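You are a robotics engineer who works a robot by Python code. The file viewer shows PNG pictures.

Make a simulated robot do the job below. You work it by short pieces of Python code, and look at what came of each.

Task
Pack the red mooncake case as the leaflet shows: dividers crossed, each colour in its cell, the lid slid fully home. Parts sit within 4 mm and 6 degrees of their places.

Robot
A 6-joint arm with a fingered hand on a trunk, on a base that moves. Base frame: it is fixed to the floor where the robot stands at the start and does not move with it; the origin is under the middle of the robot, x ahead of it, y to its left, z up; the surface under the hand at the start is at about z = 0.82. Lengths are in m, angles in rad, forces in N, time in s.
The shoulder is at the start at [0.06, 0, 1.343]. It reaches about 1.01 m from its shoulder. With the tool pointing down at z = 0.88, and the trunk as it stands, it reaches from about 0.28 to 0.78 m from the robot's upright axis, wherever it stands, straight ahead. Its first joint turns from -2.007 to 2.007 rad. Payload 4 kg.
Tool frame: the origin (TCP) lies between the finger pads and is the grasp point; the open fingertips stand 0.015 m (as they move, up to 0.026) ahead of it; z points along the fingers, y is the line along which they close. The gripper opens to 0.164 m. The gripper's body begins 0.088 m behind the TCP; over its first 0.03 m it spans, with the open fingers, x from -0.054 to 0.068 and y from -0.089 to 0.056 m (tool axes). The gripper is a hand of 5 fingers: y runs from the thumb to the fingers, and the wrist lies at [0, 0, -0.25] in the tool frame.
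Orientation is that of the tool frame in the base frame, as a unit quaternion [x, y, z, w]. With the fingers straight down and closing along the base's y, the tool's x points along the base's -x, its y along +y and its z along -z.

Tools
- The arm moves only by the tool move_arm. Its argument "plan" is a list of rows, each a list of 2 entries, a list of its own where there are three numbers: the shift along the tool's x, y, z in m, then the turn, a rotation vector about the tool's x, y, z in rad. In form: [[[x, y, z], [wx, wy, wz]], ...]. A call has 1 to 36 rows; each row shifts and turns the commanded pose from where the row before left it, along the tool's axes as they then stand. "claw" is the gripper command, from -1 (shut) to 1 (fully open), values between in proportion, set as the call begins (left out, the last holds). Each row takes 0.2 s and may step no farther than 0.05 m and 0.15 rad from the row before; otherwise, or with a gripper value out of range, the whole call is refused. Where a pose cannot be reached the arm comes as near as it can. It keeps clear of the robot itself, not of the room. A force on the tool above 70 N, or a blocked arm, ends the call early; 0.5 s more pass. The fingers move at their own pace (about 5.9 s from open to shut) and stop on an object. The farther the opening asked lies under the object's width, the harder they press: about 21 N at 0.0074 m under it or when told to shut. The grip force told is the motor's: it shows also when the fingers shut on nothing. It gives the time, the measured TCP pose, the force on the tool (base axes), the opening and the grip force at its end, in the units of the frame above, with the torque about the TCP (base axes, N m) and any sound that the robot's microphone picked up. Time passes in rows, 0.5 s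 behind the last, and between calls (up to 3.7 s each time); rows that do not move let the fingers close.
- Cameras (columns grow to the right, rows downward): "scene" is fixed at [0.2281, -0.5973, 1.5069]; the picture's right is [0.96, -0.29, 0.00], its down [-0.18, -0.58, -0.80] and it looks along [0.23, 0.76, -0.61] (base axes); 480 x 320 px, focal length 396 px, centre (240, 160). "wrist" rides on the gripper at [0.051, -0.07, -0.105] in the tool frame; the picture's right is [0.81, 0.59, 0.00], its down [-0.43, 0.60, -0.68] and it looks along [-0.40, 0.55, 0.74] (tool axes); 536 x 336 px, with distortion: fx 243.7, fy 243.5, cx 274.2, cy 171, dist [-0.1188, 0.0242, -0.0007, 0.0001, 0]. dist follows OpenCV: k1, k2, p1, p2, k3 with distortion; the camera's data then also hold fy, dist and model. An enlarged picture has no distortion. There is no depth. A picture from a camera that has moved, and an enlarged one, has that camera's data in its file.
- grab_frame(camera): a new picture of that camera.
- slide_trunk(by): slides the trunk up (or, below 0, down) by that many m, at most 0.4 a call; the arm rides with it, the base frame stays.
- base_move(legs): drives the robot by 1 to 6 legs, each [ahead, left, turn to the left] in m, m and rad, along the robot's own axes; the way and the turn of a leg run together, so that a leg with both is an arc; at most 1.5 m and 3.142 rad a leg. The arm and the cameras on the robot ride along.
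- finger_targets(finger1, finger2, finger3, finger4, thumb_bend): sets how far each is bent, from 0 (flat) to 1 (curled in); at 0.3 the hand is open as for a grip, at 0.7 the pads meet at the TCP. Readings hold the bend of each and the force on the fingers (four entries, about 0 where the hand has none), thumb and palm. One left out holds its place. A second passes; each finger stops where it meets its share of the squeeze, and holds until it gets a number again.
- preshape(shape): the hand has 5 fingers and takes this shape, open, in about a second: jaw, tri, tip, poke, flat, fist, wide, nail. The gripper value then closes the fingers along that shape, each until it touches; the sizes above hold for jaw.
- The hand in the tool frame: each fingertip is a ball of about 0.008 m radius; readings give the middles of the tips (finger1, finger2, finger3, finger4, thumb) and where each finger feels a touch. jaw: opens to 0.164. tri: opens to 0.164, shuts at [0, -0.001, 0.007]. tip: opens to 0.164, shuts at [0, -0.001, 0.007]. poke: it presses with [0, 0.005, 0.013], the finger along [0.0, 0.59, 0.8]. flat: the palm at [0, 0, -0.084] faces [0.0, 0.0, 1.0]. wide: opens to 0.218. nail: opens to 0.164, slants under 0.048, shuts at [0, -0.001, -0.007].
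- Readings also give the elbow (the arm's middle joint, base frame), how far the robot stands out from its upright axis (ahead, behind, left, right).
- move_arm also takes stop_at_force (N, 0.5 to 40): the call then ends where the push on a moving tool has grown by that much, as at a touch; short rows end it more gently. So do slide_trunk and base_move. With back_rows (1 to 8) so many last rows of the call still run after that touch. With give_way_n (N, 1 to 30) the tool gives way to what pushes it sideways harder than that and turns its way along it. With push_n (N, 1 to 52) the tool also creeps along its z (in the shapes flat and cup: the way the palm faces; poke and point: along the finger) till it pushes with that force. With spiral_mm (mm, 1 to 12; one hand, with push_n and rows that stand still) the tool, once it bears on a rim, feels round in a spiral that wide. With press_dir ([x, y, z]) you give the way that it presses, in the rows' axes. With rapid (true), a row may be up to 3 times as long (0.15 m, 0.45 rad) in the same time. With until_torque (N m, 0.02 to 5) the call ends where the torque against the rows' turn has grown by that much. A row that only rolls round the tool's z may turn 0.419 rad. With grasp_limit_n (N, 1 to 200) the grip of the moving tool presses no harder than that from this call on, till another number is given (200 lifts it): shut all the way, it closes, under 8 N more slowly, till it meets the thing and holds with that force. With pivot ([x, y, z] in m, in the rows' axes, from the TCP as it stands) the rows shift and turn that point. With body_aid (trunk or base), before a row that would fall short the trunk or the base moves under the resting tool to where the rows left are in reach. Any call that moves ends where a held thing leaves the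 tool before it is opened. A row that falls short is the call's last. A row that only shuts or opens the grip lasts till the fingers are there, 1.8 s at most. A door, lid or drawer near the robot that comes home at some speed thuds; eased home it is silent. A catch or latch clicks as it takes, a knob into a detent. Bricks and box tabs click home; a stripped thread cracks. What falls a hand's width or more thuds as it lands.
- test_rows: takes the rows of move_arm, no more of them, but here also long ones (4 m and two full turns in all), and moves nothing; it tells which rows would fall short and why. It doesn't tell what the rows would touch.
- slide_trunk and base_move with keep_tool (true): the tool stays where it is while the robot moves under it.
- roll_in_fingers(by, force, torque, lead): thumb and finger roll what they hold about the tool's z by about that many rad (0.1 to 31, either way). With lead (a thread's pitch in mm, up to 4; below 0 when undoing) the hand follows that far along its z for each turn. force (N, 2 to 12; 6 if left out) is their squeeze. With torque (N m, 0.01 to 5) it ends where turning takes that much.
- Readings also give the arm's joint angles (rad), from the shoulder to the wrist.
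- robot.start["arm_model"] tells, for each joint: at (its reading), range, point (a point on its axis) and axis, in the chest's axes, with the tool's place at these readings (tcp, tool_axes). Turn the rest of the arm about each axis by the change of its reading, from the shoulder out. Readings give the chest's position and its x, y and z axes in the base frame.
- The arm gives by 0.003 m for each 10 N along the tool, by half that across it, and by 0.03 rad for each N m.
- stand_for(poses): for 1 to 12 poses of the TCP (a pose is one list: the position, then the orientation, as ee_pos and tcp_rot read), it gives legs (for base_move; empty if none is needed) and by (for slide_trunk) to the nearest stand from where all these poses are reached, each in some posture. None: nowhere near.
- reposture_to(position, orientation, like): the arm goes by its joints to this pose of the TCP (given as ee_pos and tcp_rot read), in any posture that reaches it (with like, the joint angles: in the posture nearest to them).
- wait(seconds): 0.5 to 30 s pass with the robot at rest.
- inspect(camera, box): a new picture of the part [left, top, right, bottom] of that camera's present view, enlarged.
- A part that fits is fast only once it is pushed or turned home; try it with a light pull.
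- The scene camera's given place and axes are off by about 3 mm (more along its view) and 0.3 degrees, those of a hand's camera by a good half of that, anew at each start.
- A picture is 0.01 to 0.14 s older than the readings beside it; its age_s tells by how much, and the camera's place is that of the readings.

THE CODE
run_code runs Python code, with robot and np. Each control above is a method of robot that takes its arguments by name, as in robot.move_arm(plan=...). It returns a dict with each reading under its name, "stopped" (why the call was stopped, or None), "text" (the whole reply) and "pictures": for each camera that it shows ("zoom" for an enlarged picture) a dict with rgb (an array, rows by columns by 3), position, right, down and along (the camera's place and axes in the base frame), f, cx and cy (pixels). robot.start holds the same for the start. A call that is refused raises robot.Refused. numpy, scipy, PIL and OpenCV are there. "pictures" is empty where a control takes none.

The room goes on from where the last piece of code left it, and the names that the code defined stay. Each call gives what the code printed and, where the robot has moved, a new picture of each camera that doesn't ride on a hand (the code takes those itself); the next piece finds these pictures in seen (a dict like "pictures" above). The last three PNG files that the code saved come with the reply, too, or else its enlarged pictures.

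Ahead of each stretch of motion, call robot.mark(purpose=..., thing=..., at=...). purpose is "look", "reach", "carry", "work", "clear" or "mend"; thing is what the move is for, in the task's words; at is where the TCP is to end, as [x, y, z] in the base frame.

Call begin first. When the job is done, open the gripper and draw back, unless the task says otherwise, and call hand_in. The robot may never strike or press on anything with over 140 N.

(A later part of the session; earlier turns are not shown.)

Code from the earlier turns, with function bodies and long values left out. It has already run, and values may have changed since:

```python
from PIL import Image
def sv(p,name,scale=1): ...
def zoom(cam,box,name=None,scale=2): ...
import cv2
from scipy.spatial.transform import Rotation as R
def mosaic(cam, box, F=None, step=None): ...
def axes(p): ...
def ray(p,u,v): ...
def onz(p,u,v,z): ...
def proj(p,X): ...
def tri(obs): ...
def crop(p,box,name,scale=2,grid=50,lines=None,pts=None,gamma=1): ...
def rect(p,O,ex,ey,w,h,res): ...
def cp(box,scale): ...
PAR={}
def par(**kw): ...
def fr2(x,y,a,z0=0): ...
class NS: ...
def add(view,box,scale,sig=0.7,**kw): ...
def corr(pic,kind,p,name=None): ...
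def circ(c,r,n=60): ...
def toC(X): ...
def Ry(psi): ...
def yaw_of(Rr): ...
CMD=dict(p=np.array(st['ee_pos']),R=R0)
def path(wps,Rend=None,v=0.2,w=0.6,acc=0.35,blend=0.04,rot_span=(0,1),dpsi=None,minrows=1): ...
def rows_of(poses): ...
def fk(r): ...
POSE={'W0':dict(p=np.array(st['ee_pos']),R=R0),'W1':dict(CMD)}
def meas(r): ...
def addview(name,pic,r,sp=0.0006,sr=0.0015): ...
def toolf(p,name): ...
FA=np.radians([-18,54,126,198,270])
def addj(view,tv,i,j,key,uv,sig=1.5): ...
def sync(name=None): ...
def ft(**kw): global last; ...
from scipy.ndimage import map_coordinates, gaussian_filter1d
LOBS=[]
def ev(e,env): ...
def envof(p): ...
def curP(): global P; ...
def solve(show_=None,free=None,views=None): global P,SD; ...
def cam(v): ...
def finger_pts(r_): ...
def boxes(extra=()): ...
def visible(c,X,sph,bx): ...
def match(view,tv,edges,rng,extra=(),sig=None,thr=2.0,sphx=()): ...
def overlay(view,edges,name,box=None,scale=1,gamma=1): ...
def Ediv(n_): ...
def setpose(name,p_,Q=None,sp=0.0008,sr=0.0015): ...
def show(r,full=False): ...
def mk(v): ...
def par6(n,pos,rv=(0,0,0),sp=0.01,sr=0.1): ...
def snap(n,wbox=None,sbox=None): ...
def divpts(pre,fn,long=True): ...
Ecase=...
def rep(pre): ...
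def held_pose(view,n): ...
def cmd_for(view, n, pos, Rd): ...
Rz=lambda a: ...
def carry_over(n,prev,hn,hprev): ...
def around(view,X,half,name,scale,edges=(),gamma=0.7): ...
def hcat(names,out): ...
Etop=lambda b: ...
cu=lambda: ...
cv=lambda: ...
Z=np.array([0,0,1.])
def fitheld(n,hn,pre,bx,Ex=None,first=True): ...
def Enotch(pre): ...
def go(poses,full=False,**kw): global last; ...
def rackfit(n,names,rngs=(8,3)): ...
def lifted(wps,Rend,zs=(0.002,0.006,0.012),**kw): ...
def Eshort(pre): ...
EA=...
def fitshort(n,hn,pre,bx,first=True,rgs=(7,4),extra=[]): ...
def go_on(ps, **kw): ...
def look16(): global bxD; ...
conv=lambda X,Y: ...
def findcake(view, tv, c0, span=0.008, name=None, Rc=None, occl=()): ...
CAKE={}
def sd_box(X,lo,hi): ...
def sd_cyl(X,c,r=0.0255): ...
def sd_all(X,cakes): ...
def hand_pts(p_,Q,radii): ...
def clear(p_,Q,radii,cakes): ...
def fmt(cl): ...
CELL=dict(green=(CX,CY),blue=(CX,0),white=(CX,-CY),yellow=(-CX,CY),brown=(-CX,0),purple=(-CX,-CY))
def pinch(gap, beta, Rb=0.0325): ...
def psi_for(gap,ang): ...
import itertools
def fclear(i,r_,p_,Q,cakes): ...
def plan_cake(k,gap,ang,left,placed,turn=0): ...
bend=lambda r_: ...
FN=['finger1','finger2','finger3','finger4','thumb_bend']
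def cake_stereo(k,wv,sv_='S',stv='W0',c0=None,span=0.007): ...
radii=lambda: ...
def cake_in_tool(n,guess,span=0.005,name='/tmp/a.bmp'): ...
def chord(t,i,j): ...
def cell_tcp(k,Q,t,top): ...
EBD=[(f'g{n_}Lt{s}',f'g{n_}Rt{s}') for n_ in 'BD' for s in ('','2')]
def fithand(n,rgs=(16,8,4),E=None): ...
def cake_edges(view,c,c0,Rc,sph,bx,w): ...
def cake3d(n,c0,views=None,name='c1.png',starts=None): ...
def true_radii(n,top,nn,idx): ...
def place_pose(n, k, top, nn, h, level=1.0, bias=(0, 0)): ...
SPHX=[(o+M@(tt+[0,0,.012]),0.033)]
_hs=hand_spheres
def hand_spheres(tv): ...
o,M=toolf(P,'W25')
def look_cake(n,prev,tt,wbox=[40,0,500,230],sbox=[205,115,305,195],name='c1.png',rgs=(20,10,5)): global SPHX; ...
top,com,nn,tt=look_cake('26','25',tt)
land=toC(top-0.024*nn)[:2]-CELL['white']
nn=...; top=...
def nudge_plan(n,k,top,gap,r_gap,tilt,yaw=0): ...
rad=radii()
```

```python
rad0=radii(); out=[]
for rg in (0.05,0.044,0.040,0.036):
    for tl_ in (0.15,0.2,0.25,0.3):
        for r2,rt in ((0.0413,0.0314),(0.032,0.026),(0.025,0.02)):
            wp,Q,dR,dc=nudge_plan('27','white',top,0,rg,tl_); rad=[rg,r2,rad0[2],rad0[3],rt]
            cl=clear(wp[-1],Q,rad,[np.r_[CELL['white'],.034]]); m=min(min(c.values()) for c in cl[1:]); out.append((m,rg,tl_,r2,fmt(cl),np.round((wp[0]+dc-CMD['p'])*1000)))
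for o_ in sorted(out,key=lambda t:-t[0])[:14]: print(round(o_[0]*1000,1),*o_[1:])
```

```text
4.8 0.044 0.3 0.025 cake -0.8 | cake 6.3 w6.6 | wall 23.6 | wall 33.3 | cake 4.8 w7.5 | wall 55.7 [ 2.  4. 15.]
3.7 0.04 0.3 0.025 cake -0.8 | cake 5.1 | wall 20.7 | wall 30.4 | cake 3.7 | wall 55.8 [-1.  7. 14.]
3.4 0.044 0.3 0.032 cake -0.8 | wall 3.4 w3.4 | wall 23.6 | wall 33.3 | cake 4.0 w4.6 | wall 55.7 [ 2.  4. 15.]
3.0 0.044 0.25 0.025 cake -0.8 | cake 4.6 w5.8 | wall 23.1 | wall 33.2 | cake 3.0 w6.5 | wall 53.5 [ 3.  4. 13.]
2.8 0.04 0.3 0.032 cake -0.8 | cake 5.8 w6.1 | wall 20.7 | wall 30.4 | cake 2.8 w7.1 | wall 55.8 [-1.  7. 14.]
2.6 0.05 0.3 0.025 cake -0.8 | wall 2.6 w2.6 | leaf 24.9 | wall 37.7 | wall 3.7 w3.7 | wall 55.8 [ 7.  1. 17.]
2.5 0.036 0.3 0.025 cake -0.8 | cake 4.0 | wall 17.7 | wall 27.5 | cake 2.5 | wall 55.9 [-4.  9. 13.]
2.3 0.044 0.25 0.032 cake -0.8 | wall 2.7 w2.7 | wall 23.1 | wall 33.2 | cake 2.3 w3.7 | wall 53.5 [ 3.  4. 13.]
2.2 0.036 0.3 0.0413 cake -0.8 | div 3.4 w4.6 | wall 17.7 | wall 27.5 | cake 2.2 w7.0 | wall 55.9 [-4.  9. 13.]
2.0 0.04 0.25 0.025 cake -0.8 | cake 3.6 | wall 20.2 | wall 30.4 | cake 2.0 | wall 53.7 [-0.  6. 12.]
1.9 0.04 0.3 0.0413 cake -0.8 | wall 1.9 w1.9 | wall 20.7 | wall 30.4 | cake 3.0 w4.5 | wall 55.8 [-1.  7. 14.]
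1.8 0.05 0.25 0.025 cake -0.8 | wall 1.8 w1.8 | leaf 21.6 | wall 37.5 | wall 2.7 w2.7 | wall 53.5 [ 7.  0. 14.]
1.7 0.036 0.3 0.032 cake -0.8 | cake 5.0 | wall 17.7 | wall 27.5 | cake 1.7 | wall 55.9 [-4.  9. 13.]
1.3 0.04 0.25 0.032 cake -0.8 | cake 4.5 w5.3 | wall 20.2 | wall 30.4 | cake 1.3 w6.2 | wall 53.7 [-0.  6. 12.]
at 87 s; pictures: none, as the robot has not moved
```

```python
wp,Q,dR,dc=nudge_plan('27','white',top,0,0.044,0.3); tR=dR*CMD['R']
pre=wp[0]+dc+0.005*Z
ps=path([CMD['p']+0.008*Z,pre],tR,v=0.03,w=0.3,acc=0.06,blend=0.004,rot_span=(0.1,1))
print([round(min(min(c.values()) for c in clear(q-dc,Q_,rad0,[toC(top)]))*1000,1) for q,Q_ in ps])
tx=robot.test_rows(plan=rows_of(ps))['text']; print(tx); assert tx.startswith('every')
robot.mark(purpose='mend',thing='white mooncake',at=(wp[-1]).tolist())
r=go(ps)
ft(finger1=bend(0.044),finger2=bend(0.029),thumb_bend=bend(0.024))
o,M=toolf(P,'W27'); tt=CMD['R'].inv().apply(top-(CMD['p']-dc))
top2,com,nn,_=look_cake('28','27',tt)
o,M=toolf(P,'W28'); print('f1 tip',toC(o+M@last['fingertips'][0])*1000)
```

```text
[0.2, 1.1, 2.3, 2.5, 2.0, 1.9, 2.4, 2.9]
every row is in reach
fingertips at the last pose, as now bent (base frame): [[0.487, 0.191, 0.866], [0.544, 0.196, 0.881], [0.595, 0.157, 0.9], [0.55, 0.084, 0.899], [0.504, 0.139, 0.879]]
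t 89.2 stop None pos [0.5297, 0.157, 0.8902] err [ 2.2 -1.7 -0.6] rot err [-0.8  5.2  0.3] F [0.2, 0.5, -0.3] T [-0.02, 0.05, 0.02] gap 0.0418 grip 0.1
  bend [0.46, 0.54, 0.41, 0.36, 0.58] ff [0.0, 0.1, 0.1, 0.0, 0.0, 0.0] r,z [(57.9, 6.6), (41.3, 7.0), (67.0, 6.9), (77.4, 6.8), (33.1, 6.9)] {}
t 90.1 stop None pos [0.5297, 0.1568, 0.8902] err [ 2.2 -1.9 -0.6] rot err [-0.8  5.2  0.3] F [0.23, 0.19, -0.29] T [0.0, 0.0, -0.01] gap 0.0296 grip 0.1
  bend [0.52, 0.58, 0.41, 0.36, 0.62] ff [0.0, 0.1, 0.0, 0.1, 0.0, 0.0] r,z [(45.2, 7.0), (32.6, 6.8), (67.0, 6.9), (77.4, 6.8), (25.1, 6.8)] {}
cake in tool [17.4 -6.5 29. ] along gap 18.5 across -0.8 r 23.46 116 case [ 30.1 -65.3  34.5]
W28_x=1.9(0.1) W28_y=-0.8(0.1) W28_z=-1.3(0.1) W28_rx=-0.2(0.8) W28_ry=-0.5(1.0) W28_rz=0.5(0.6)
rms  0.62 26 [] []
top [ 31.8 -65.3  33.7] com [ 31.9 -65.5  19.7] normal deg (case x,y) [-0.3  0.7] [80, 64] [32.4, 32.4, 32.4, 32.4]
f1 tip [  9.1385 -42.5209  47.6038]
at 90 s; pictures: scene, c1.png
```

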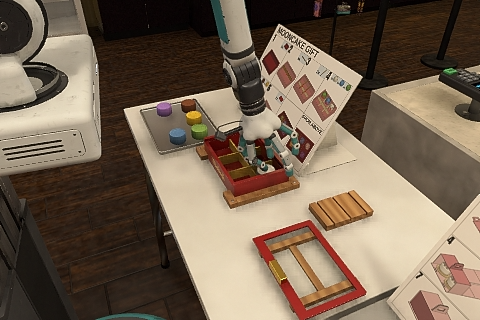

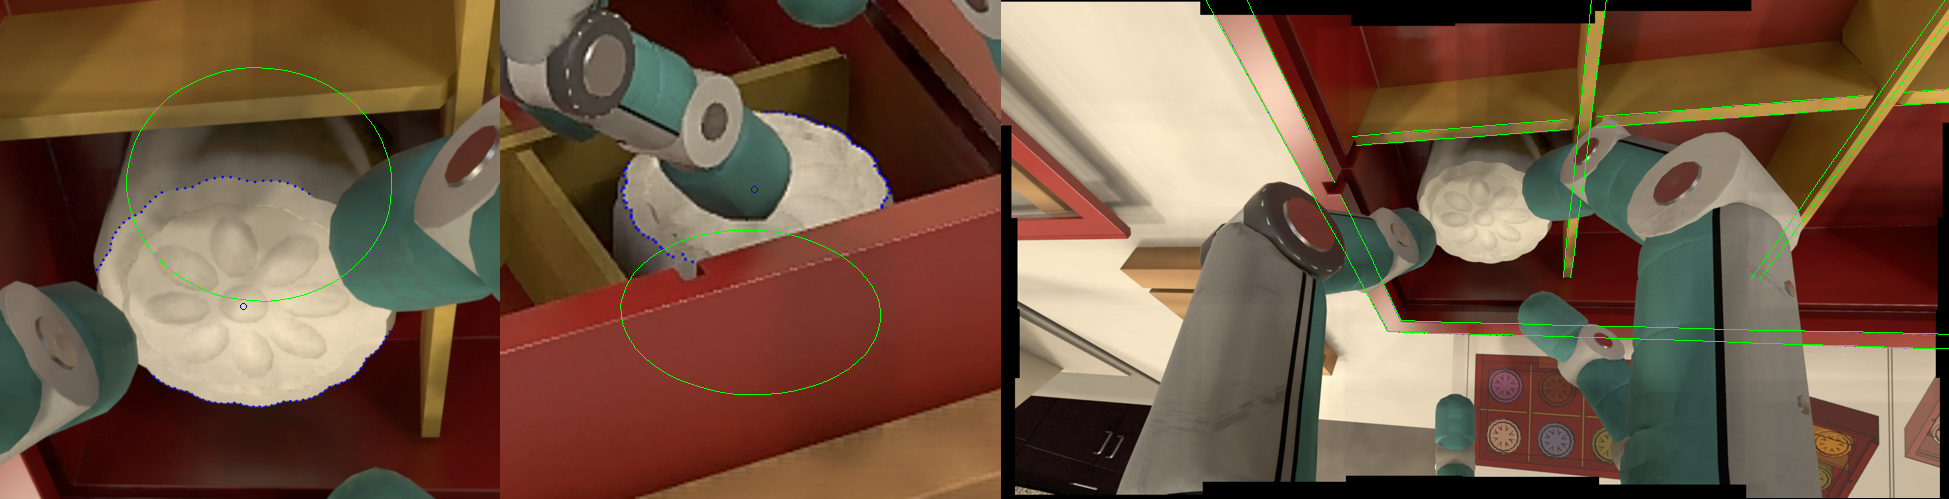

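```python
tip=o+M@np.array([0.0446*np.cos(FA[0]),0.0446*np.sin(FA[0]),0.007]); d=CMD['p']-tip
W_=lambda *a:P.C(*(np.array(a)*1e-3))+d
ps=[(W_(*a),CMD['R']) for a in [(9.0,-42.6,46),(8.7,-42.4,43),(8.6,-42.4,40.3),(8.9,-42.8,38.6),(9.7,-43.8,37.5),(10.8,-45.1,36.8),(11.9,-46.4,36.5)]]
r=go(ps,stop_at_force=3)
tt=CMD['R'].inv().apply(P.C(*CELL['white'],.0338)-(CMD['p']+(o-POSE['W28']['cmd']['p'])))
top2,com,nn,_=look_cake('29','28',tt); print('error',(toC(com)[:2]-CELL['white'])*1000)
o,M=toolf(P,'W29'); print('f1 tip',toC(o+M@last['fingertips'][0])*1000)
```

```text
t 92.0 stop None pos [0.5319, 0.1564, 0.8788] err [ 1.3  0.5 -0.7] rot err [1.9 6.4 1.5] F [-1.9, 0.7, 0.8] T [-0.02, 0.03, -0.01] gap 0.029 grip 0.1
  bend [0.52, 0.59, 0.41, 0.36, 0.62] ff [0.4, 0.2, 0.0, 0.0, 0.0, 0.0] r,z [(45.2, 7.0), (30.2, 6.5), (67.0, 6.9), (77.4, 6.8), (25.1, 6.8)] {'touch': [[0.0381, -0.0144, 0.0116], None, None, None, None]}
cake in tool [15.1 -6.2 18.4] along gap 16.3 across -1.2 r 23.44 120 case [ 32.3 -67.9  33.8]
W29_x=2.6(0.1) W29_y=0.5(0.2) W29_z=-2.1(0.1) W29_rx=-3.1(1.2) W29_ry=-4.0(1.3) W29_rz=0.1(0.8)
rms  1.41 22 [] []
top [ 33.5 -67.7  33.9] com [ 33.5 -67.7  19.9] normal deg (case x,y) [ 0.2 -0.1] [76, 47] [28.8, 28.8, 28.8, 28.8]
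error [-1.1743  1.4914]
f1 tip [ 12.957  -44.8284  35.8569]
at 92 s; pictures: scene, c1.png
```

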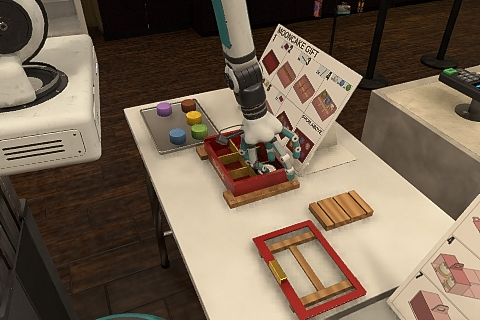

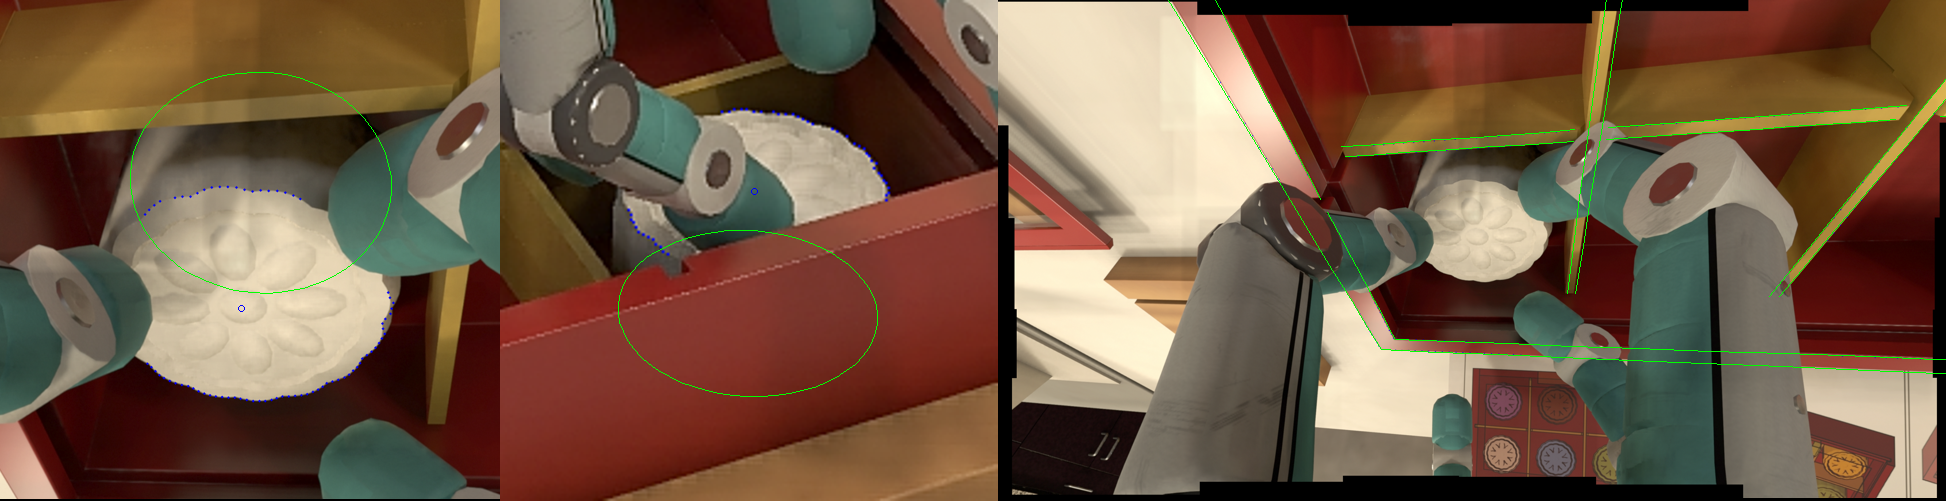

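```python
GAP=4; RADF=[0.041,0.066,0.076,0.041,0.056]; DG=0.0045
rp,offB=pinch(4,np.radians(1),0.032); QB=Ry(psi_for(4,180)); del CAKE['white']
g=CAKE['blue']-QB.apply(offB+[0,0,0.007-DG]); others=lambda k:[toC(CAKE[j]) for j in CAKE if j!=k]
print('pick',fmt(clear(g,QB,RADF,others('blue'))))
rad=list(RADF); rad[0]=rad[3]=0.038; print('place',fmt(clear(cell_tcp('blue',QB,offB+[0,0,.0025],0.047),QB,rad,[])))
p0=CMD['p'].copy(); dg=(cu()-cv())/np.sqrt(2); pa=p0+0.0012*dg; tR=CMD['R']
head=[(pa,tR),(pa,tR),(pa-0.0007*dg+0.001*Z,tR),(pa-0.001*dg+0.004*Z,tR)]
CMD['p']=head[-1][0]
ps=head+path([p0+0.06*Z,g+0.075*Z,g+0.03*Z],QB,v=0.17,w=0.6,acc=0.25,blend=[0.02,0.025],rot_span=(0.12,0.85)); CMD['p']=p0
print([round(min(min(c.values()) for c in clear(q,Q_,radii(),others(''))[1:])*1000) for q,Q_ in ps])
robot.mark(purpose='reach',thing='blue mooncake',at=g.tolist())
r=go(ps)
r=ft(**{n_:bend(x) for n_,x in zip(FN,RADF)})
snap('30',[150,30,400,190],[205,115,305,195]); a,b,X=cake_stereo('blue','W30')
def placed(k,n,name='/tmp/p.bmp'):
    c_,r_,n_=findcake('S'+n,'W'+n,P.C(*CELL[k],0.0338),0.006,name); e=(toC(c_)[:2]-CELL[k])*1000; print(k,'error mm',np.round(e,1),round(float(np.linalg.norm(e)),1),round(r_*1000,1),n_); return c_
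placed('white','30'); hcat(['/tmp/a.bmp','/tmp/p.bmp'],'c1.png')
```

```text
pick cake 19.1 | cake 6.8 | cake 10.1 | cake 19.1 | cake 19.1 | cake 57.3
place div 0.7 | wall 13.4 | leaf 15.7 | div 0.7 | div 5.3 | wall 46.8
[5, 5, 5, 5, 6, 13, 32, 51, 58, 59, 58, 47, 42, 44, 43, 45, 54, 36, 22, 17]
t 96.4 stop None pos [0.3407, 0.4101, 0.8848] err [ 1.4 -1.1 -1.5] rot err [-1.5  1.3  1.1] F [-0.2, -0.5, -0.1] T [0.01, 0.01, 0.02] gap 0.0288 grip 0.1
  bend [0.52, 0.59, 0.41, 0.36, 0.62] ff [0.1, 0.0, 0.0, 0.1, 0.0, 0.0] r,z [(44.1, 7.2), (29.7, 6.3), (67.0, 6.9), (77.4, 6.8), (25.1, 6.8)] {}
t 97.7 stop None pos [0.3408, 0.4102, 0.8851] err [ 1.5 -1.  -1.2] rot err [-0.2  2.8  1.1] F [-0.02, -0.17, 0.19] T [0.01, 0.01, 0.0] gap 0.0393 grip 0.1
  bend [0.53, 0.49, 0.36, 0.48, 0.51] ff [0.0, 0.0, 0.0, 0.1, 0.0, 0.0] r,z [(41.6, 6.9), (48.8, 9.5), (78.3, 7.3), (51.9, 9.8), (49.1, 7.2)] {}
blue wrist-scene mm [1.  0.3 0. ] r 23.65 23.36 181 192 stereo [0.33   0.4102 0.8538] h 31.7 miss 1.0
white error mm [-0.8  0.7] 1.0 23.5 124
at 98 s; pictures: scene, c1.png
```

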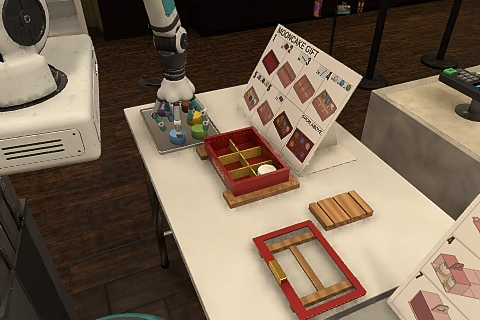

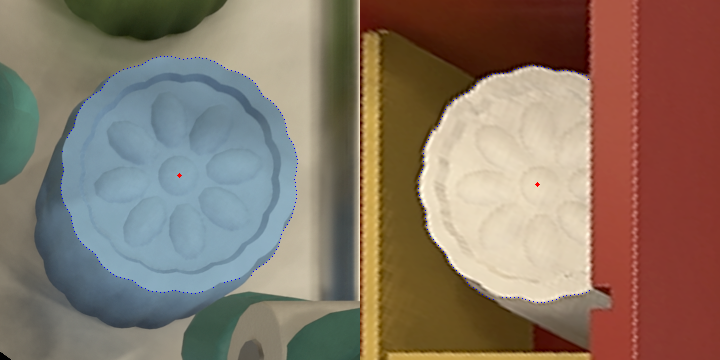

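```python
g=a-QB.apply(offB+[0,0,0.007-DG])+0.0004*Z
print([round(min(fclear(1,x,g,QB,others('blue')).values())*1000,1) for x in (.05,.055,.06,.066)])
r=go(path([g+0.018*Z,g],v=0.024,acc=0.04,blend=.005),stop_at_force=4)
snap('31',[190,70,370,200],None); t=cake_in_tool('31',offB+[0,0,.0025]); print(offB@[np.cos(FA[GAP]),np.sin(FA[GAP]),0])
assert np.linalg.norm((t-offB)[:2])<0.003
r=ft(finger1=0.64,finger4=0.64)
snap('32',[170,50,390,215],[135,95,215,148]); t=cake_in_tool('32',t); chord(t,0,3)
o,M=toolf(P,'W32'); top,com,nn=cake3d('32',o+M@t)
```

```text
[1.6, 2.6, 4.2, 6.6]
t 99.9 stop None pos [0.3428, 0.4118, 0.8562] err [ 2.5  0.3 -0.5] rot err [-1.5  1.3  1.1] F [0.4, 0.2, -0.3] T [0.01, 0.01, 0.02] gap 0.0451 grip 0.1
  bend [0.53, 0.41, 0.36, 0.53, 0.46] ff [0.1, 0.0, 0.1, 0.1, 0.0, 0.1] r,z [(41.6, 6.9), (66.6, 7.1), (78.3, 7.3), (42.9, 7.6), (58.8, 7.1)] {}
cake in tool [ -0.8 -12.3   2.8] along gap 12.3 across -0.8 r 23.46 188 case [-131.3  201.8   31.7]
0.009837369694467286
t 101.1 stop None pos [0.3426, 0.4118, 0.8563] err [ 2.3  0.3 -0.4] rot err [-0.2  2.8  1.1] F [-0.08, -0.09, -0.1] T [0.04, 0.02, -0.05] gap 0.0421 grip 0.7
  bend [0.57, 0.41, 0.36, 0.57, 0.46] ff [0.9, 0.0, 0.0, 1.0, 0.1, 0.0] r,z [(32.3, 8.9), (66.6, 7.1), (78.3, 7.3), (33.5, 9.5), (58.8, 7.1)] {'touch': [[0.0238, -0.0101, 0.0092], None, None, [-0.025, -0.0107, 0.009], None]}
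cake in tool [ -0.2 -11.7   3. ] along gap 11.7 across -0.2 r 23.44 154 case [-130.7  202.3   31.5]
ball dist 0.031113694622259762 0.03157532659527107 angles 3.786154994571532 177.90456316424383 beta 2.9407959151638465
top [-130.3  202.4   31.5] com [-130.8  202.1   17.5] normal deg (case x,y) [1.9 1.2] [109, 61] [37.3, 37.3, 37.3, 37.3]
at 101 s; pictures: scene, c1.png
```

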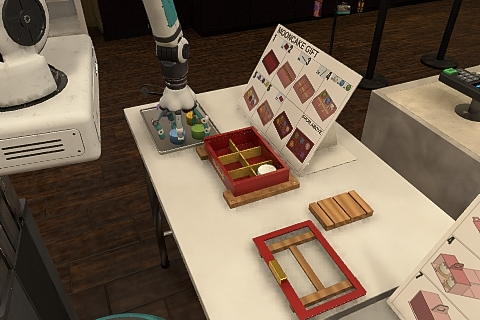

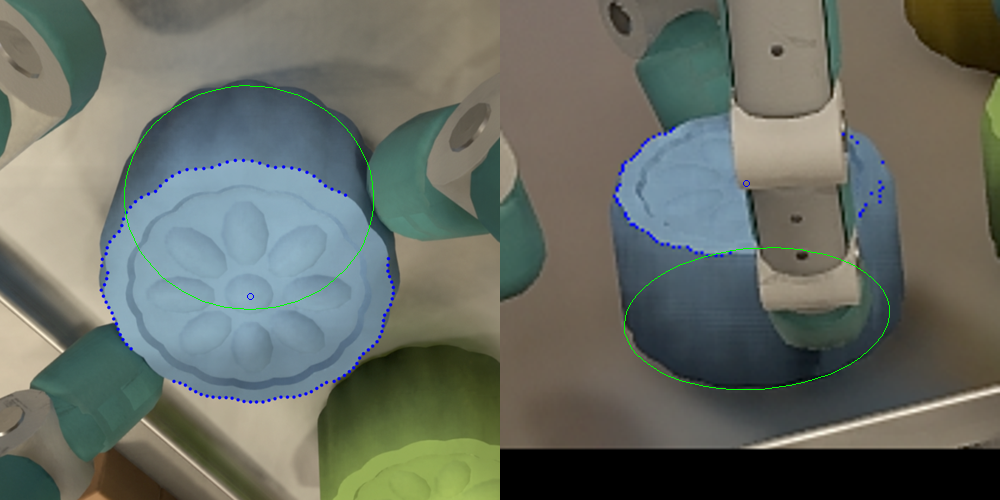

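```python
last=robot.wait(seconds=0.5); show(last)
```

```text
t 101.6 stop None pos [0.3426, 0.4118, 0.8564] err [ 2.3  0.3 -0.3] rot err [-1.5  1.3  1.1] F [-0.26, 0.08, 0.3] T [0.02, 0.01, -0.01] gap 0.0422 grip 2.2
  bend [0.57, 0.41, 0.36, 0.58, 0.46] ff [2.3, 0.0, 0.1, 2.4, 0.0, 0.1] r,z [(32.0, 9.5), (66.6, 7.1), (78.3, 7.3), (31.5, 10.1), (58.8, 7.1)] {'touch': [[0.0245, -0.0095, 0.0087], None, None, [-0.023, -0.0095, 0.0097], None]}
at 102 s; pictures: scene
```

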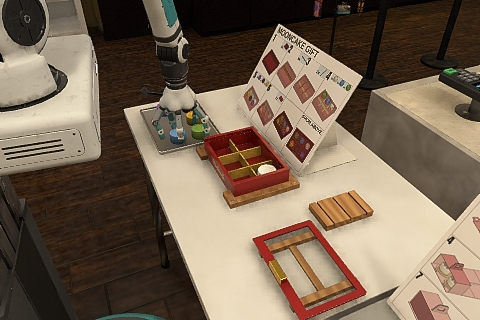

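```python
def carry(k,Q,t,htop=0.059):
    hov=cell_tcp(k,Q,t,htop)-BIAS; p0=CMD['p'].copy(); up=p0+0.07*Z
    robot.mark(purpose='carry',thing=k+' mooncake',at=cell_tcp(k,Q,t,0.046).tolist())
    ps=lifted([up,np.r_[hov[:2],up[2]],hov],Q,zs=(0.001,0.003,0.007),v=0.15,acc=0.22,blend=[0.025,0.016],rot_span=(0.15,0.85))
    mins=[min(min(c.values()) for c in clear(q,Q_,radii(),others(k))) for q,Q_ in ps]
    cm=[sd_all(toC(circ(q+Q_.apply(t)-0.028*Z,0.025)),others(k)) for q,Q_ in ps]; cm=[min(v.min() for v in c.values()) for c in cm]
    print(len(ps),'finger',round(min(mins)*1000,1),'cake',np.round(np.array(cm)*1000)); assert min(mins)>0.002 and min(cm[3:])>0.004
    return go_on(ps)
BIAS=np.array([0.001,0.0005,0])
Q=Ry(psi_for(4,171)); r=carry('blue',Q,t)
top,com,nn,tt=look_cake('33','26',t); chord(tt,0,3)
```

```text
19 finger 6.5 cake [ 4.  6. 10. 14. 19. 24. 40. 42. 25. 18. 18. 18. 23. 40. 31. 15.  9.  7.  7.]
t 105.7 stop None pos [0.5289, 0.2292, 0.8832] err [ 0.7  0.7 -1. ] rot err [-1.4 -1.4  1. ] F [-0.3, 0.4, -0.6] T [-0.01, -0.02, -0.04] gap 0.0425 grip 2.5
  bend [0.57, 0.41, 0.36, 0.58, 0.46] ff [2.4, 0.0, 0.0, 2.4, 0.1, 0.0] r,z [(32.4, 10.4), (66.6, 7.1), (78.3, 7.3), (31.5, 10.1), (58.8, 7.1)] {'touch': [[0.0242, -0.0096, 0.01], None, None, [-0.0238, -0.0089, 0.011], None]}
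cake in tool [  0.5 -11.1   2.7] along gap 11.1 across 0.5 r 23.45 150 case [34.6  0.6 58.4]
W33_x=0.8(0.1) W33_y=0.3(0.1) W33_z=-0.7(0.1) W33_rx=2.9(0.7) W33_ry=-1.1(1.0) W33_rz=4.2(0.4)
rms  1.08 34 [] []
top [35.5  0.7 58.3] com [35.7  0.7 44.3] normal deg (case x,y) [-0.8  0.1] [103, 52] [32.9, 32.9, 32.9, 32.9]
ball dist 0.030962396248985207 0.030742280845603476 angles 3.9537374445906948 174.70897468582817 beta 4.622381379381281
at 106 s; pictures: scene, c1.png
```

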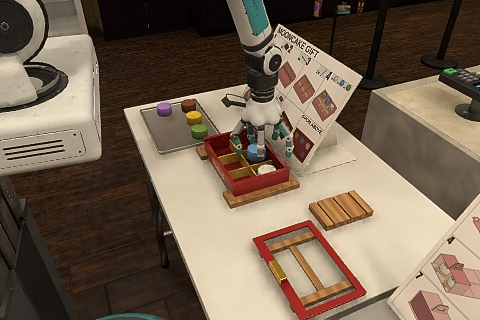

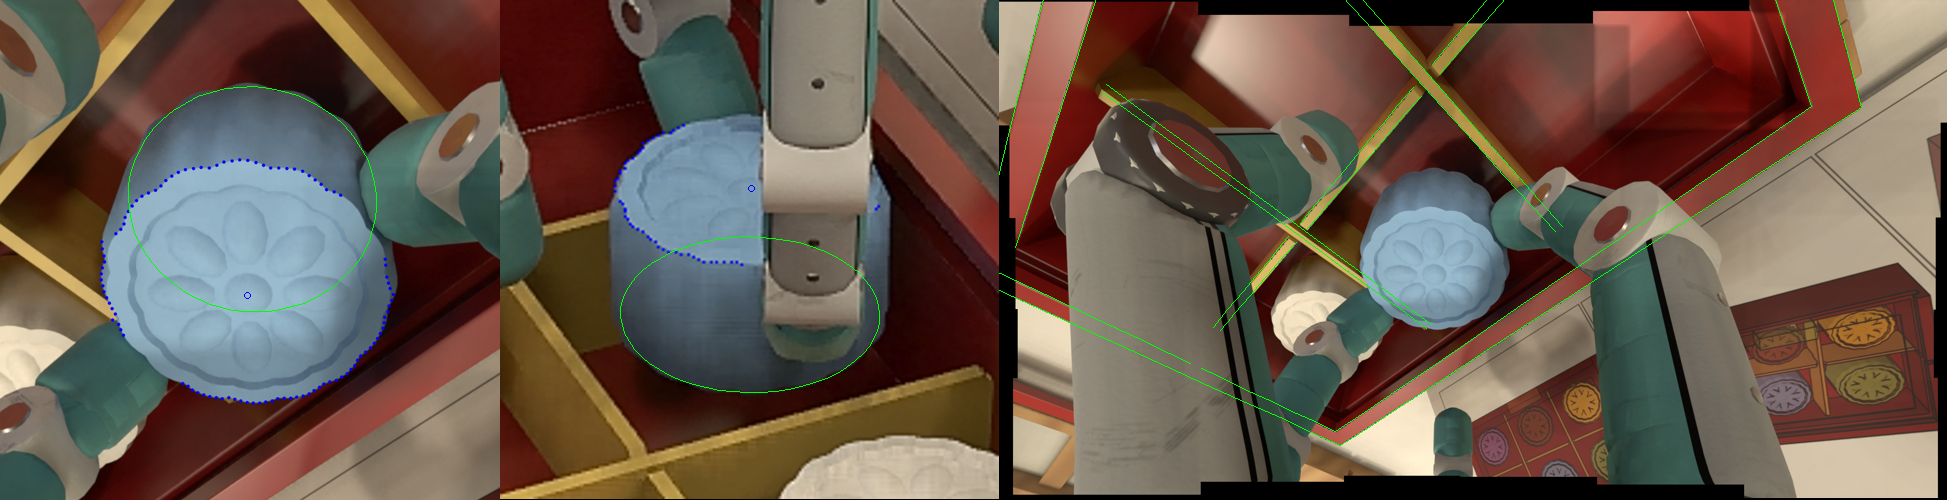

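```python
def lower_to(k,n,top,nn,dz,bias=(0,0),level=0.0):
    h=toC(top-0.028*nn)[2]-P.cf-dz
    tp,tR,q,Q_=place_pose(n,k,top,nn,h,level,bias); print('release height',round(h*1000,1))
    return go(path([tp+0.5*dz*Z,tp],tR,v=0.015,w=0.15,acc=0.04,blend=0.002,rot_span=(0,.6)),stop_at_force=2.0)
r=lower_to('blue','33',top,nn,0.0087)
robot.mark(purpose='clear',thing='blue mooncake',at=(CMD['p']+0.05*Z).tolist())
ft(finger1=bend(0.040),finger4=bend(0.040))
top,com,nn,_=look_cake('34','33',tt+[0,0,0.015]); print('error',(toC(com)[:2]-CELL['blue'])*1000)
```

```text
release height 15.8
t 106.9 stop None pos [0.5298, 0.2274, 0.8759] err [ 2.8 -0.3  0.4] rot err [-1.4 -1.4  1. ] F [0.1, 0.5, -0.6] T [0.02, 0.02, -0.03] gap 0.0425 grip 2.7
  bend [0.57, 0.41, 0.36, 0.58, 0.46] ff [2.5, 0.1, 0.0, 2.4, 0.0, 0.1] r,z [(32.4, 10.4), (66.6, 7.1), (78.3, 7.3), (31.5, 10.1), (58.8, 7.1)] {'touch': [[0.0239, -0.0091, 0.0101], None, None, [-0.0242, -0.0094, 0.0102], None]}
t 108.2 stop None pos [0.5298, 0.2274, 0.8762] err [ 2.8 -0.3  0.7] rot err [-1.4 -1.4  1. ] F [-0.02, 0.06, -0.37] T [0.01, 0.01, 0.01] gap 0.0445 grip 0.1
  bend [0.54, 0.41, 0.36, 0.54, 0.46] ff [0.0, 0.0, 0.0, 0.0, 0.0, 0.1] r,z [(40.2, 6.8), (66.6, 7.1), (78.3, 7.3), (40.4, 6.7), (58.8, 7.1)] {}
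cake in tool [-0.  -9.4 20.7] along gap 9.4 across -0.0 r 23.41 185 case [36.1 -1.3 32.7]
W34_x=1.0(0.1) W34_y=-0.5(0.1) W34_z=0.9(0.1) W34_rx=2.6(0.8) W34_ry=-2.1(1.0) W34_rz=4.8(0.5)
rms  1.14 34 [] [('W34', 'fwL', 'C(-cD+cw,-cL+cw,cfw)', np.float64(-4.9))]
top [35.9 -1.  34.2] com [35.9 -0.8 20.2] normal deg (case x,y) [-0.1 -0.5] [127, 76] [47.1, 47.1, 47.1, 47.1]
error [ 1.2297 -0.8473]
at 108 s; pictures: scene, c1.png
```

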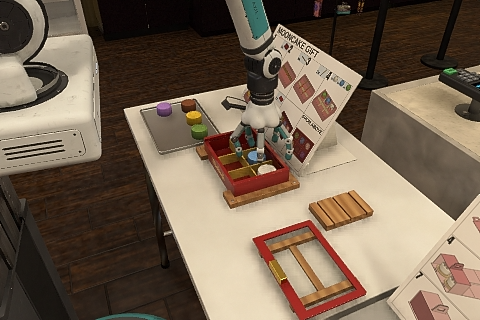

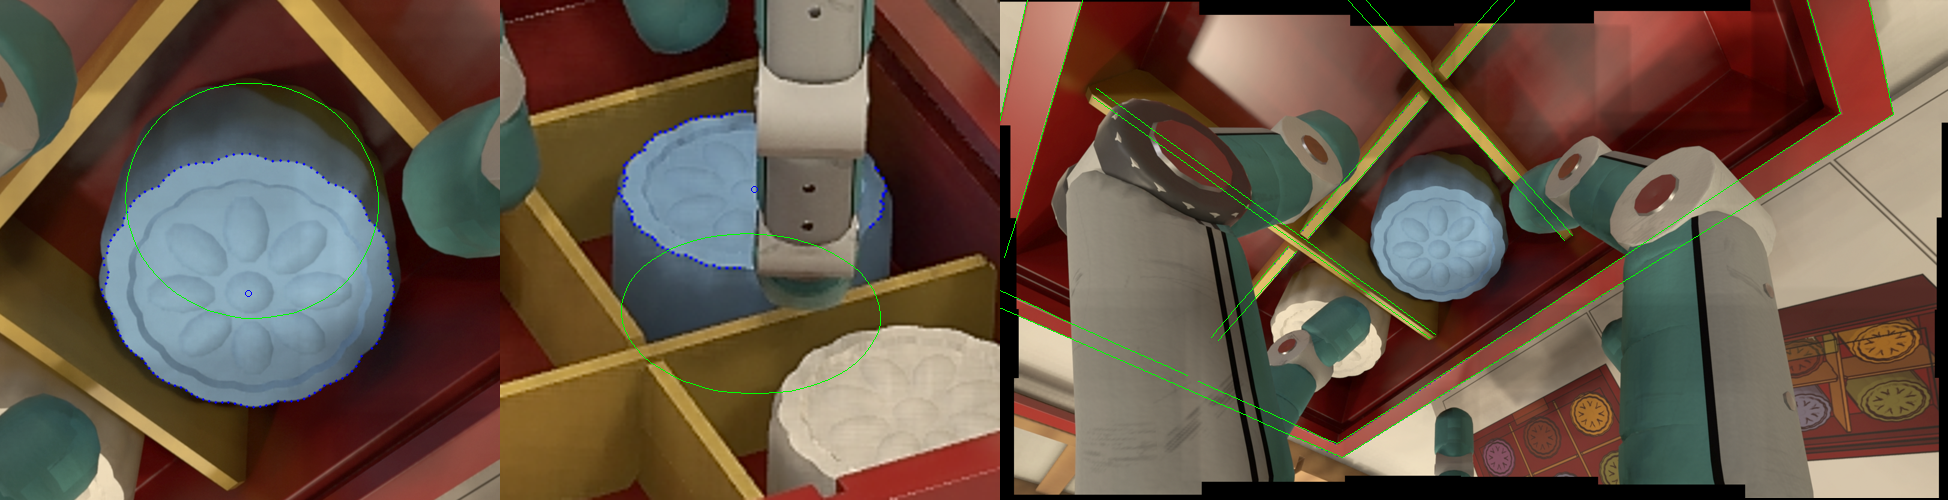

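```python
def petal_yaw(view,c0):
    c=cam(view); a=np.linspace(0,2*np.pi,256,endpoint=False); rs=np.arange(0.0218,0.0252,0.00005)
    X=c0+(np.cos(a)[:,None]*cu()+np.sin(a)[:,None]*cv())[:,None,:]*rs[None,:,None]; q=proj(c,X).astype(np.float32)
    im=cv2.remap(c['rgb'],q[...,0],q[...,1],cv2.INTER_CUBIC).astype(np.float32)
    g=np.linalg.norm(gaussian_filter1d(np.log(im+25),4,axis=1,order=1),axis=2); r_=np.clip(rs[g.argmax(1)],.0228,.0241)
    h=(r_*np.exp(16j*a)).mean(); return round(np.degrees(np.angle(h))/16,1),round(abs(h)*2000,2)
YAW={k:petal_yaw('S',CAKE[k]) for k in CAKE}; print(YAW)
del CAKE['blue']
def reach(k,Qp,off,ztop=0.005,zend=0.0,**kw):
    g=CAKE[k]-Qp.apply(off+[0,0,ztop]); p0=CMD['p'].copy()
    robot.mark(purpose='reach',thing=k+' mooncake',at=g.tolist()); g=g-BIAS_T
    ps=path([p0+0.055*Z,np.r_[g[:2],p0[2]+0.05],g+0.012*Z+zend*Z],Qp,v=0.17,w=0.68,acc=0.25,blend=[0.018,0.03],rot_span=(0.13,0.82),**kw)
    ps=ps[:-1]+[(g+(zend+d)*Z,Qp) for d in (0.010,0.0055,0.002,0.0)]
    m=[min(min(c.values()) for c in clear(q+BIAS_T,Q_,radii(),others(''))) for q,Q_ in ps]; print(np.round(np.array(m)*1000)); assert min(m[1:])>0.002
    return go(ps)
BIAS_T=np.array([0.0015,0.0003,-0.0003]); eg=lambda:np.array([np.cos(FA[GAP]),np.sin(FA[GAP]),0])
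off=0.0062*eg(); Qp=Ry(psi_for(4,180+YAW['green'][0]))
r=reach('green',Qp,off)
snap('35',[190,70,370,200],None); t=cake_in_tool('35',off+[0,0,.005]); Image.open('/tmp/a.bmp').save('c1.png')
```

```text
{'purple': (np.float64(2.4), np.float64(0.3)), 'brown': (np.float64(-1.5), np.float64(0.22)), 'yellow': (np.float64(-11.0), np.float64(0.3)), 'blue': (np.float64(9.4), np.float64(0.33)), 'green': (np.float64(2.4), np.float64(0.34))}
[ 9. 18. 34. 39. 36. 36. 35. 34. 37. 45. 24. 12.  7.  6.  5.  5.]
t 111.8 stop None pos [0.4035, 0.4173, 0.8586] err [ 1.3 -0.5 -0.5] rot err [-0.  -0.   0.2] F [0.2, 0.2, -0.3] T [0.0, -0.04, -0.02] gap 0.0445 grip 0.0
  bend [0.54, 0.41, 0.36, 0.54, 0.46] ff [0.1, 0.0, 0.1, 0.0, 0.1, 0.0] r,z [(40.8, 7.6), (66.6, 7.1), (78.3, 7.3), (41.0, 7.1), (58.8, 7.1)] {}
cake in tool [-1.  -5.3  4.8] along gap 5.3 across -1.0 r 23.46 184 case [-62.1 200.2  32.1]
at 112 s; pictures: scene, c1.png
```

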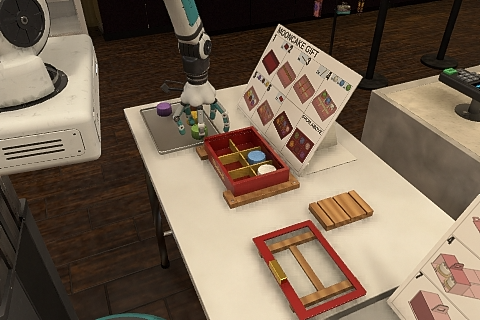

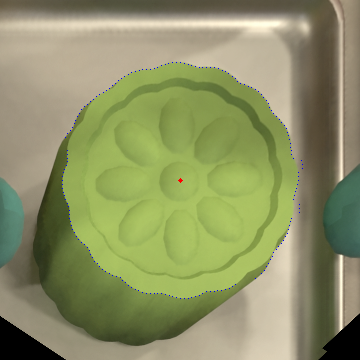

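```python
def grip(n,t):
    global last
    i,j=(GAP+1)%5,(GAP-1)%5
    ft(**{FN[i]:0.64,FN[j]:0.64})
    for _ in range(2):
        if min(last['finger forces'][i],last['finger forces'][j])<1.8: last=robot.wait(seconds=0.5); show(last)
    assert min(last['finger forces'][i],last['finger forces'][j])>1.5
    snap(n,[190,70,370,200],None); t=cake_in_tool(n,t); chord(t,i,j); return t
t=grip('36',t)
BIAS=np.array([0.0012,0.0003,-0.0003])
Q=Ry(psi_for(4,225)); r=carry('green',Q,t,0.058)
top,com,nn,tt=look_cake('37','33',t); chord(tt,0,3)
def hand_clear(n,k,top,nn,h,opening=0.003,bias=(0,0)):
    _,_,q,Q_=place_pose(n,k,top,nn,h,0,bias); rad=radii(); out=[]
    for i in range(5):
        gr=i in ((GAP+1)%5,(GAP-1)%5)
        out.append(fclear(i,rad[i]+(opening if gr else 0),q-((last['fingertips'][i][2]-0.007)*Z if gr else 0),Q_,[]))
    return fmt(out)
for h in (.010,.012): print(h,hand_clear('37','green',top,nn,h))
```

```text
t 113.1 stop None pos [0.4034, 0.4173, 0.8587] err [ 1.2 -0.5 -0.4] rot err [-0.  -0.   0.2] F [0.0, -0.09, -0.08] T [-0.01, -0.02, -0.03] gap 0.0422 grip 1.9
  bend [0.58, 0.41, 0.36, 0.57, 0.46] ff [1.7, 0.2, 0.1, 1.7, 0.1, 0.0] r,z [(31.1, 9.2), (66.6, 7.1), (78.3, 7.3), (32.3, 9.1), (58.8, 7.1)] {'touch': [[0.0236, -0.0072, 0.0091], None, None, [-0.0251, -0.0087, 0.0092], None]}
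t 113.6 stop None pos [0.4034, 0.4174, 0.8587] err [ 1.2 -0.4 -0.4] rot err [-0.  -0.   0.2] F [-0.04, -0.26, -0.09] T [0.01, -0.01, 0.02] gap 0.0421 grip 2.5
  bend [0.58, 0.41, 0.36, 0.58, 0.46] ff [2.6, 0.1, 0.1, 2.6, 0.1, 0.0] r,z [(31.1, 9.2), (66.6, 7.1), (78.3, 7.3), (31.5, 8.9), (58.8, 7.1)] {'touch': [[0.025, -0.0086, 0.0084], None, None, [-0.0239, -0.0073, 0.0088], None]}
cake in tool [-0.6 -3.5  5.6] along gap 3.5 across -0.6 r 23.43 142 case [-60.3 200.6  31.3]
ball dist 0.03086986805663251 0.030083979698370227 angles -10.721074657488707 -169.383196679094 beta 10.668938989197358
16 finger 8.1 cake [ 4.  6. 10. 14. 27. 34. 56. 38. 23. 18. 18. 18. 13.  8.  7.  7.]
t 117.2 stop None pos [0.5119, 0.2998, 0.8886] err [ 2.4 -0.8  2.5] rot err [ 3.2  3.1 -3. ] F [0.3, -1.2, -0.4] T [0.01, 0.02, 0.02] gap 0.0427 grip 2.5
  bend [0.58, 0.41, 0.36, 0.58, 0.46] ff [2.4, 0.0, 0.0, 2.5, 0.0, 0.1] r,z [(31.9, 10.7), (66.6, 7.1), (78.3, 7.3), (31.5, 8.9), (58.8, 7.1)] {'touch': [[0.024, -0.0065, 0.0095], None, None, [-0.0242, -0.0082, 0.0086], None]}
cake in tool [-0.9 -2.7  6.8] along gap 2.7 across -0.9 r 23.42 135 case [35.7 68.8 58.3]
W37_x=1.1(0.4) W37_y=-0.3(0.2) W37_z=-0.1(0.2) W37_rx=-0.7(1.3) W37_ry=-13.4(2.7) W37_rz=-0.1(0.7)
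rms  1.71 24 [] [('W37', 'iBL', 'iBR', np.float64(5.5))]
top [35.1 68.4 60.4] com [34.8 68.  46.4] normal deg (case x,y) [1.  1.5] [100, 43] [31.5, 31.2, 31.2, 29.2]
ball dist 0.030944187015133864 0.030612312811176233 angles -9.704069651765716 -170.56936390424795 beta 9.567352873758878
0.01 div -1.5 w-0.3 | wall 19.5 | leaf 7.2 | div 0.1 w1.6 | div -0.8
0.012 div -0.3 w0.7 | wall 19.5 | leaf 8.1 | div 1.6 w2.3 | div 1.2
at 117 s; pictures: scene, c1.png
```

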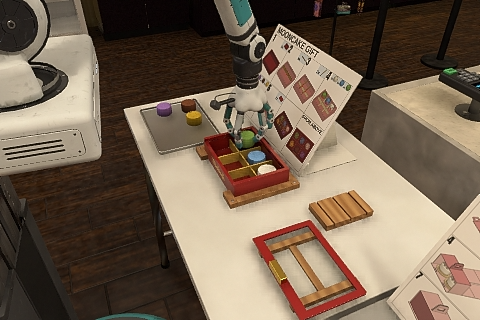

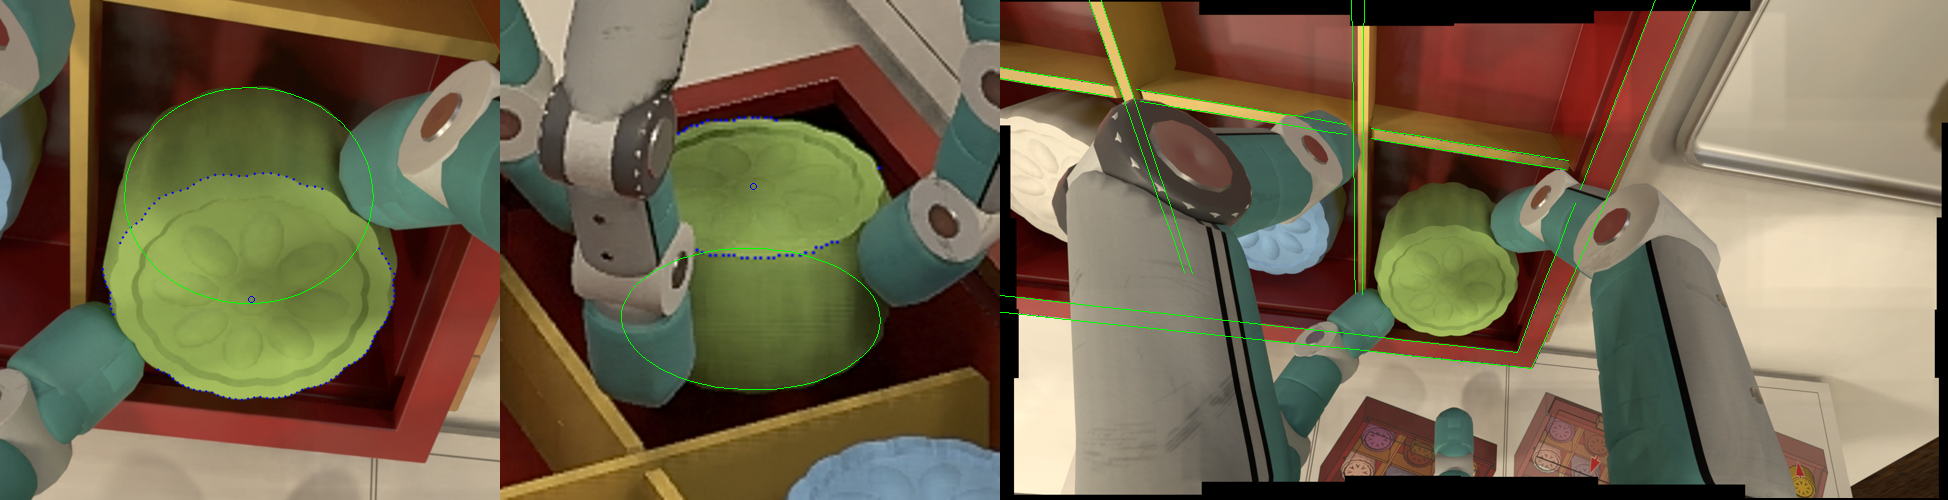

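```python
def fithand(n,rgs=None,E=None):
    W='W'+n; E=E or Ecase+EA+EBD
    for k in ['x','y','z','rx','ry','rz']: setattr(P,W+'_'+k,0.)
    curP(); c=cam(W); env=envof(P); s1,_=hand_spheres(W); bx=boxes(); Xs=[];Ds=[]
    for a,b in E:
        A,B=ev(a,env),ev(b,env); X=A+(B-A)*np.linspace(.02,.98,max(5,int(np.linalg.norm(B-A)/0.002)))[:,None]
        q=proj(c,X); H,Wd=c['rgb'].shape[:2]
        ok=((X-c['position'])@c['along']>.02)&visible(c,X,s1+SPHX,bx)&(q[:,0]>90)&(q[:,0]<Wd-90)&(q[:,1]>130)&(q[:,1]<H-90)
        Xs.append(X[ok]); d=proj(c,X[ok]+(B-A)*1e-3)-q[ok]; Ds.append(d/np.linalg.norm(d,axis=1)[:,None])
    X=np.vstack(Xs); D=np.vstack(Ds); f=cv2.GaussianBlur(np.log(cv2.resize(c['rgb'],None,fx=.5,fy=.5,interpolation=cv2.INTER_AREA).astype(np.float32)+25),(0,0),1.5)
    gx=cv2.Sobel(f,cv2.CV_32F,1,0); gy=cv2.Sobel(f,cv2.CV_32F,0,1); e0=0.5*(meas(POSE[W]['r'])[0]-POSE[W]['p'])
    G_=np.array(list(itertools.product(np.arange(-.004,.0041,.0004),repeat=3)))+e0
    q=((proj(c,X[None]-G_[:,None,:])-.5)/2).astype(np.float32)
    g=np.linalg.norm(cv2.remap(gx,q[...,0],q[...,1],1)*(-D[None,:,1:2])+cv2.remap(gy,q[...,0],q[...,1],1)*D[None,:,0:1],axis=2)
    b=G_[np.sqrt(np.minimum(g,1.5)).sum(1).argmax()]
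    for k,d in zip('xyz',b): setattr(P,W+'_'+k,d)
    curP(); LOBS[:]=[o for o in LOBS if not(o[0]==W and (o[1],o[2]) in Ecase+EA+EBD)]
    for rg in (6,4):
        match(W,W,E,rg,sphx=SPHX,sig=2.0); solve([W+'_'] if rg==4 else False,free=[W+'_'],views=[W])
fithand('37'); o,M=toolf(P,'W37'); top,com,nn=cake3d('37',o+M@[-.0009,-.0027,.0068],name='/tmp/k.bmp'); overlay('W37',Ecase+EA+EBD,'/tmp/o.bmp',scale=0.275,gamma=.8); hcat(['/tmp/k.bmp','/tmp/o.bmp'],'c1.png'); tt=M.T@(top-o); print(tt)
for h in (.010,.012): print(h,hand_clear('37','green',top,nn,h))
```

```text
W37_x=2.2(0.2) W37_y=-1.4(0.2) W37_z=2.8(0.2) W37_rx=-1.0(1.2) W37_ry=-0.1(1.3) W37_rz=1.1(0.8)
rms  0.63 24 [] []
top [35.3 67.6 61. ] com [35.2 67.2 47. ] normal deg (case x,y) [0.7 1.5] [98, 42] [31.5, 31.5, 31.2, 31.2]
[-0.0004 -0.0033  0.0057]
0.01 div -1.2 w0.7 | wall 19.3 | leaf 8.1 | div 0.7 w2.6 | div 0.9
0.012 div 0.4 w1.5 | wall 19.3 | leaf 9.1 | div 2.3 w3.2 | div 2.9
at 117 s; pictures: c1.png
```

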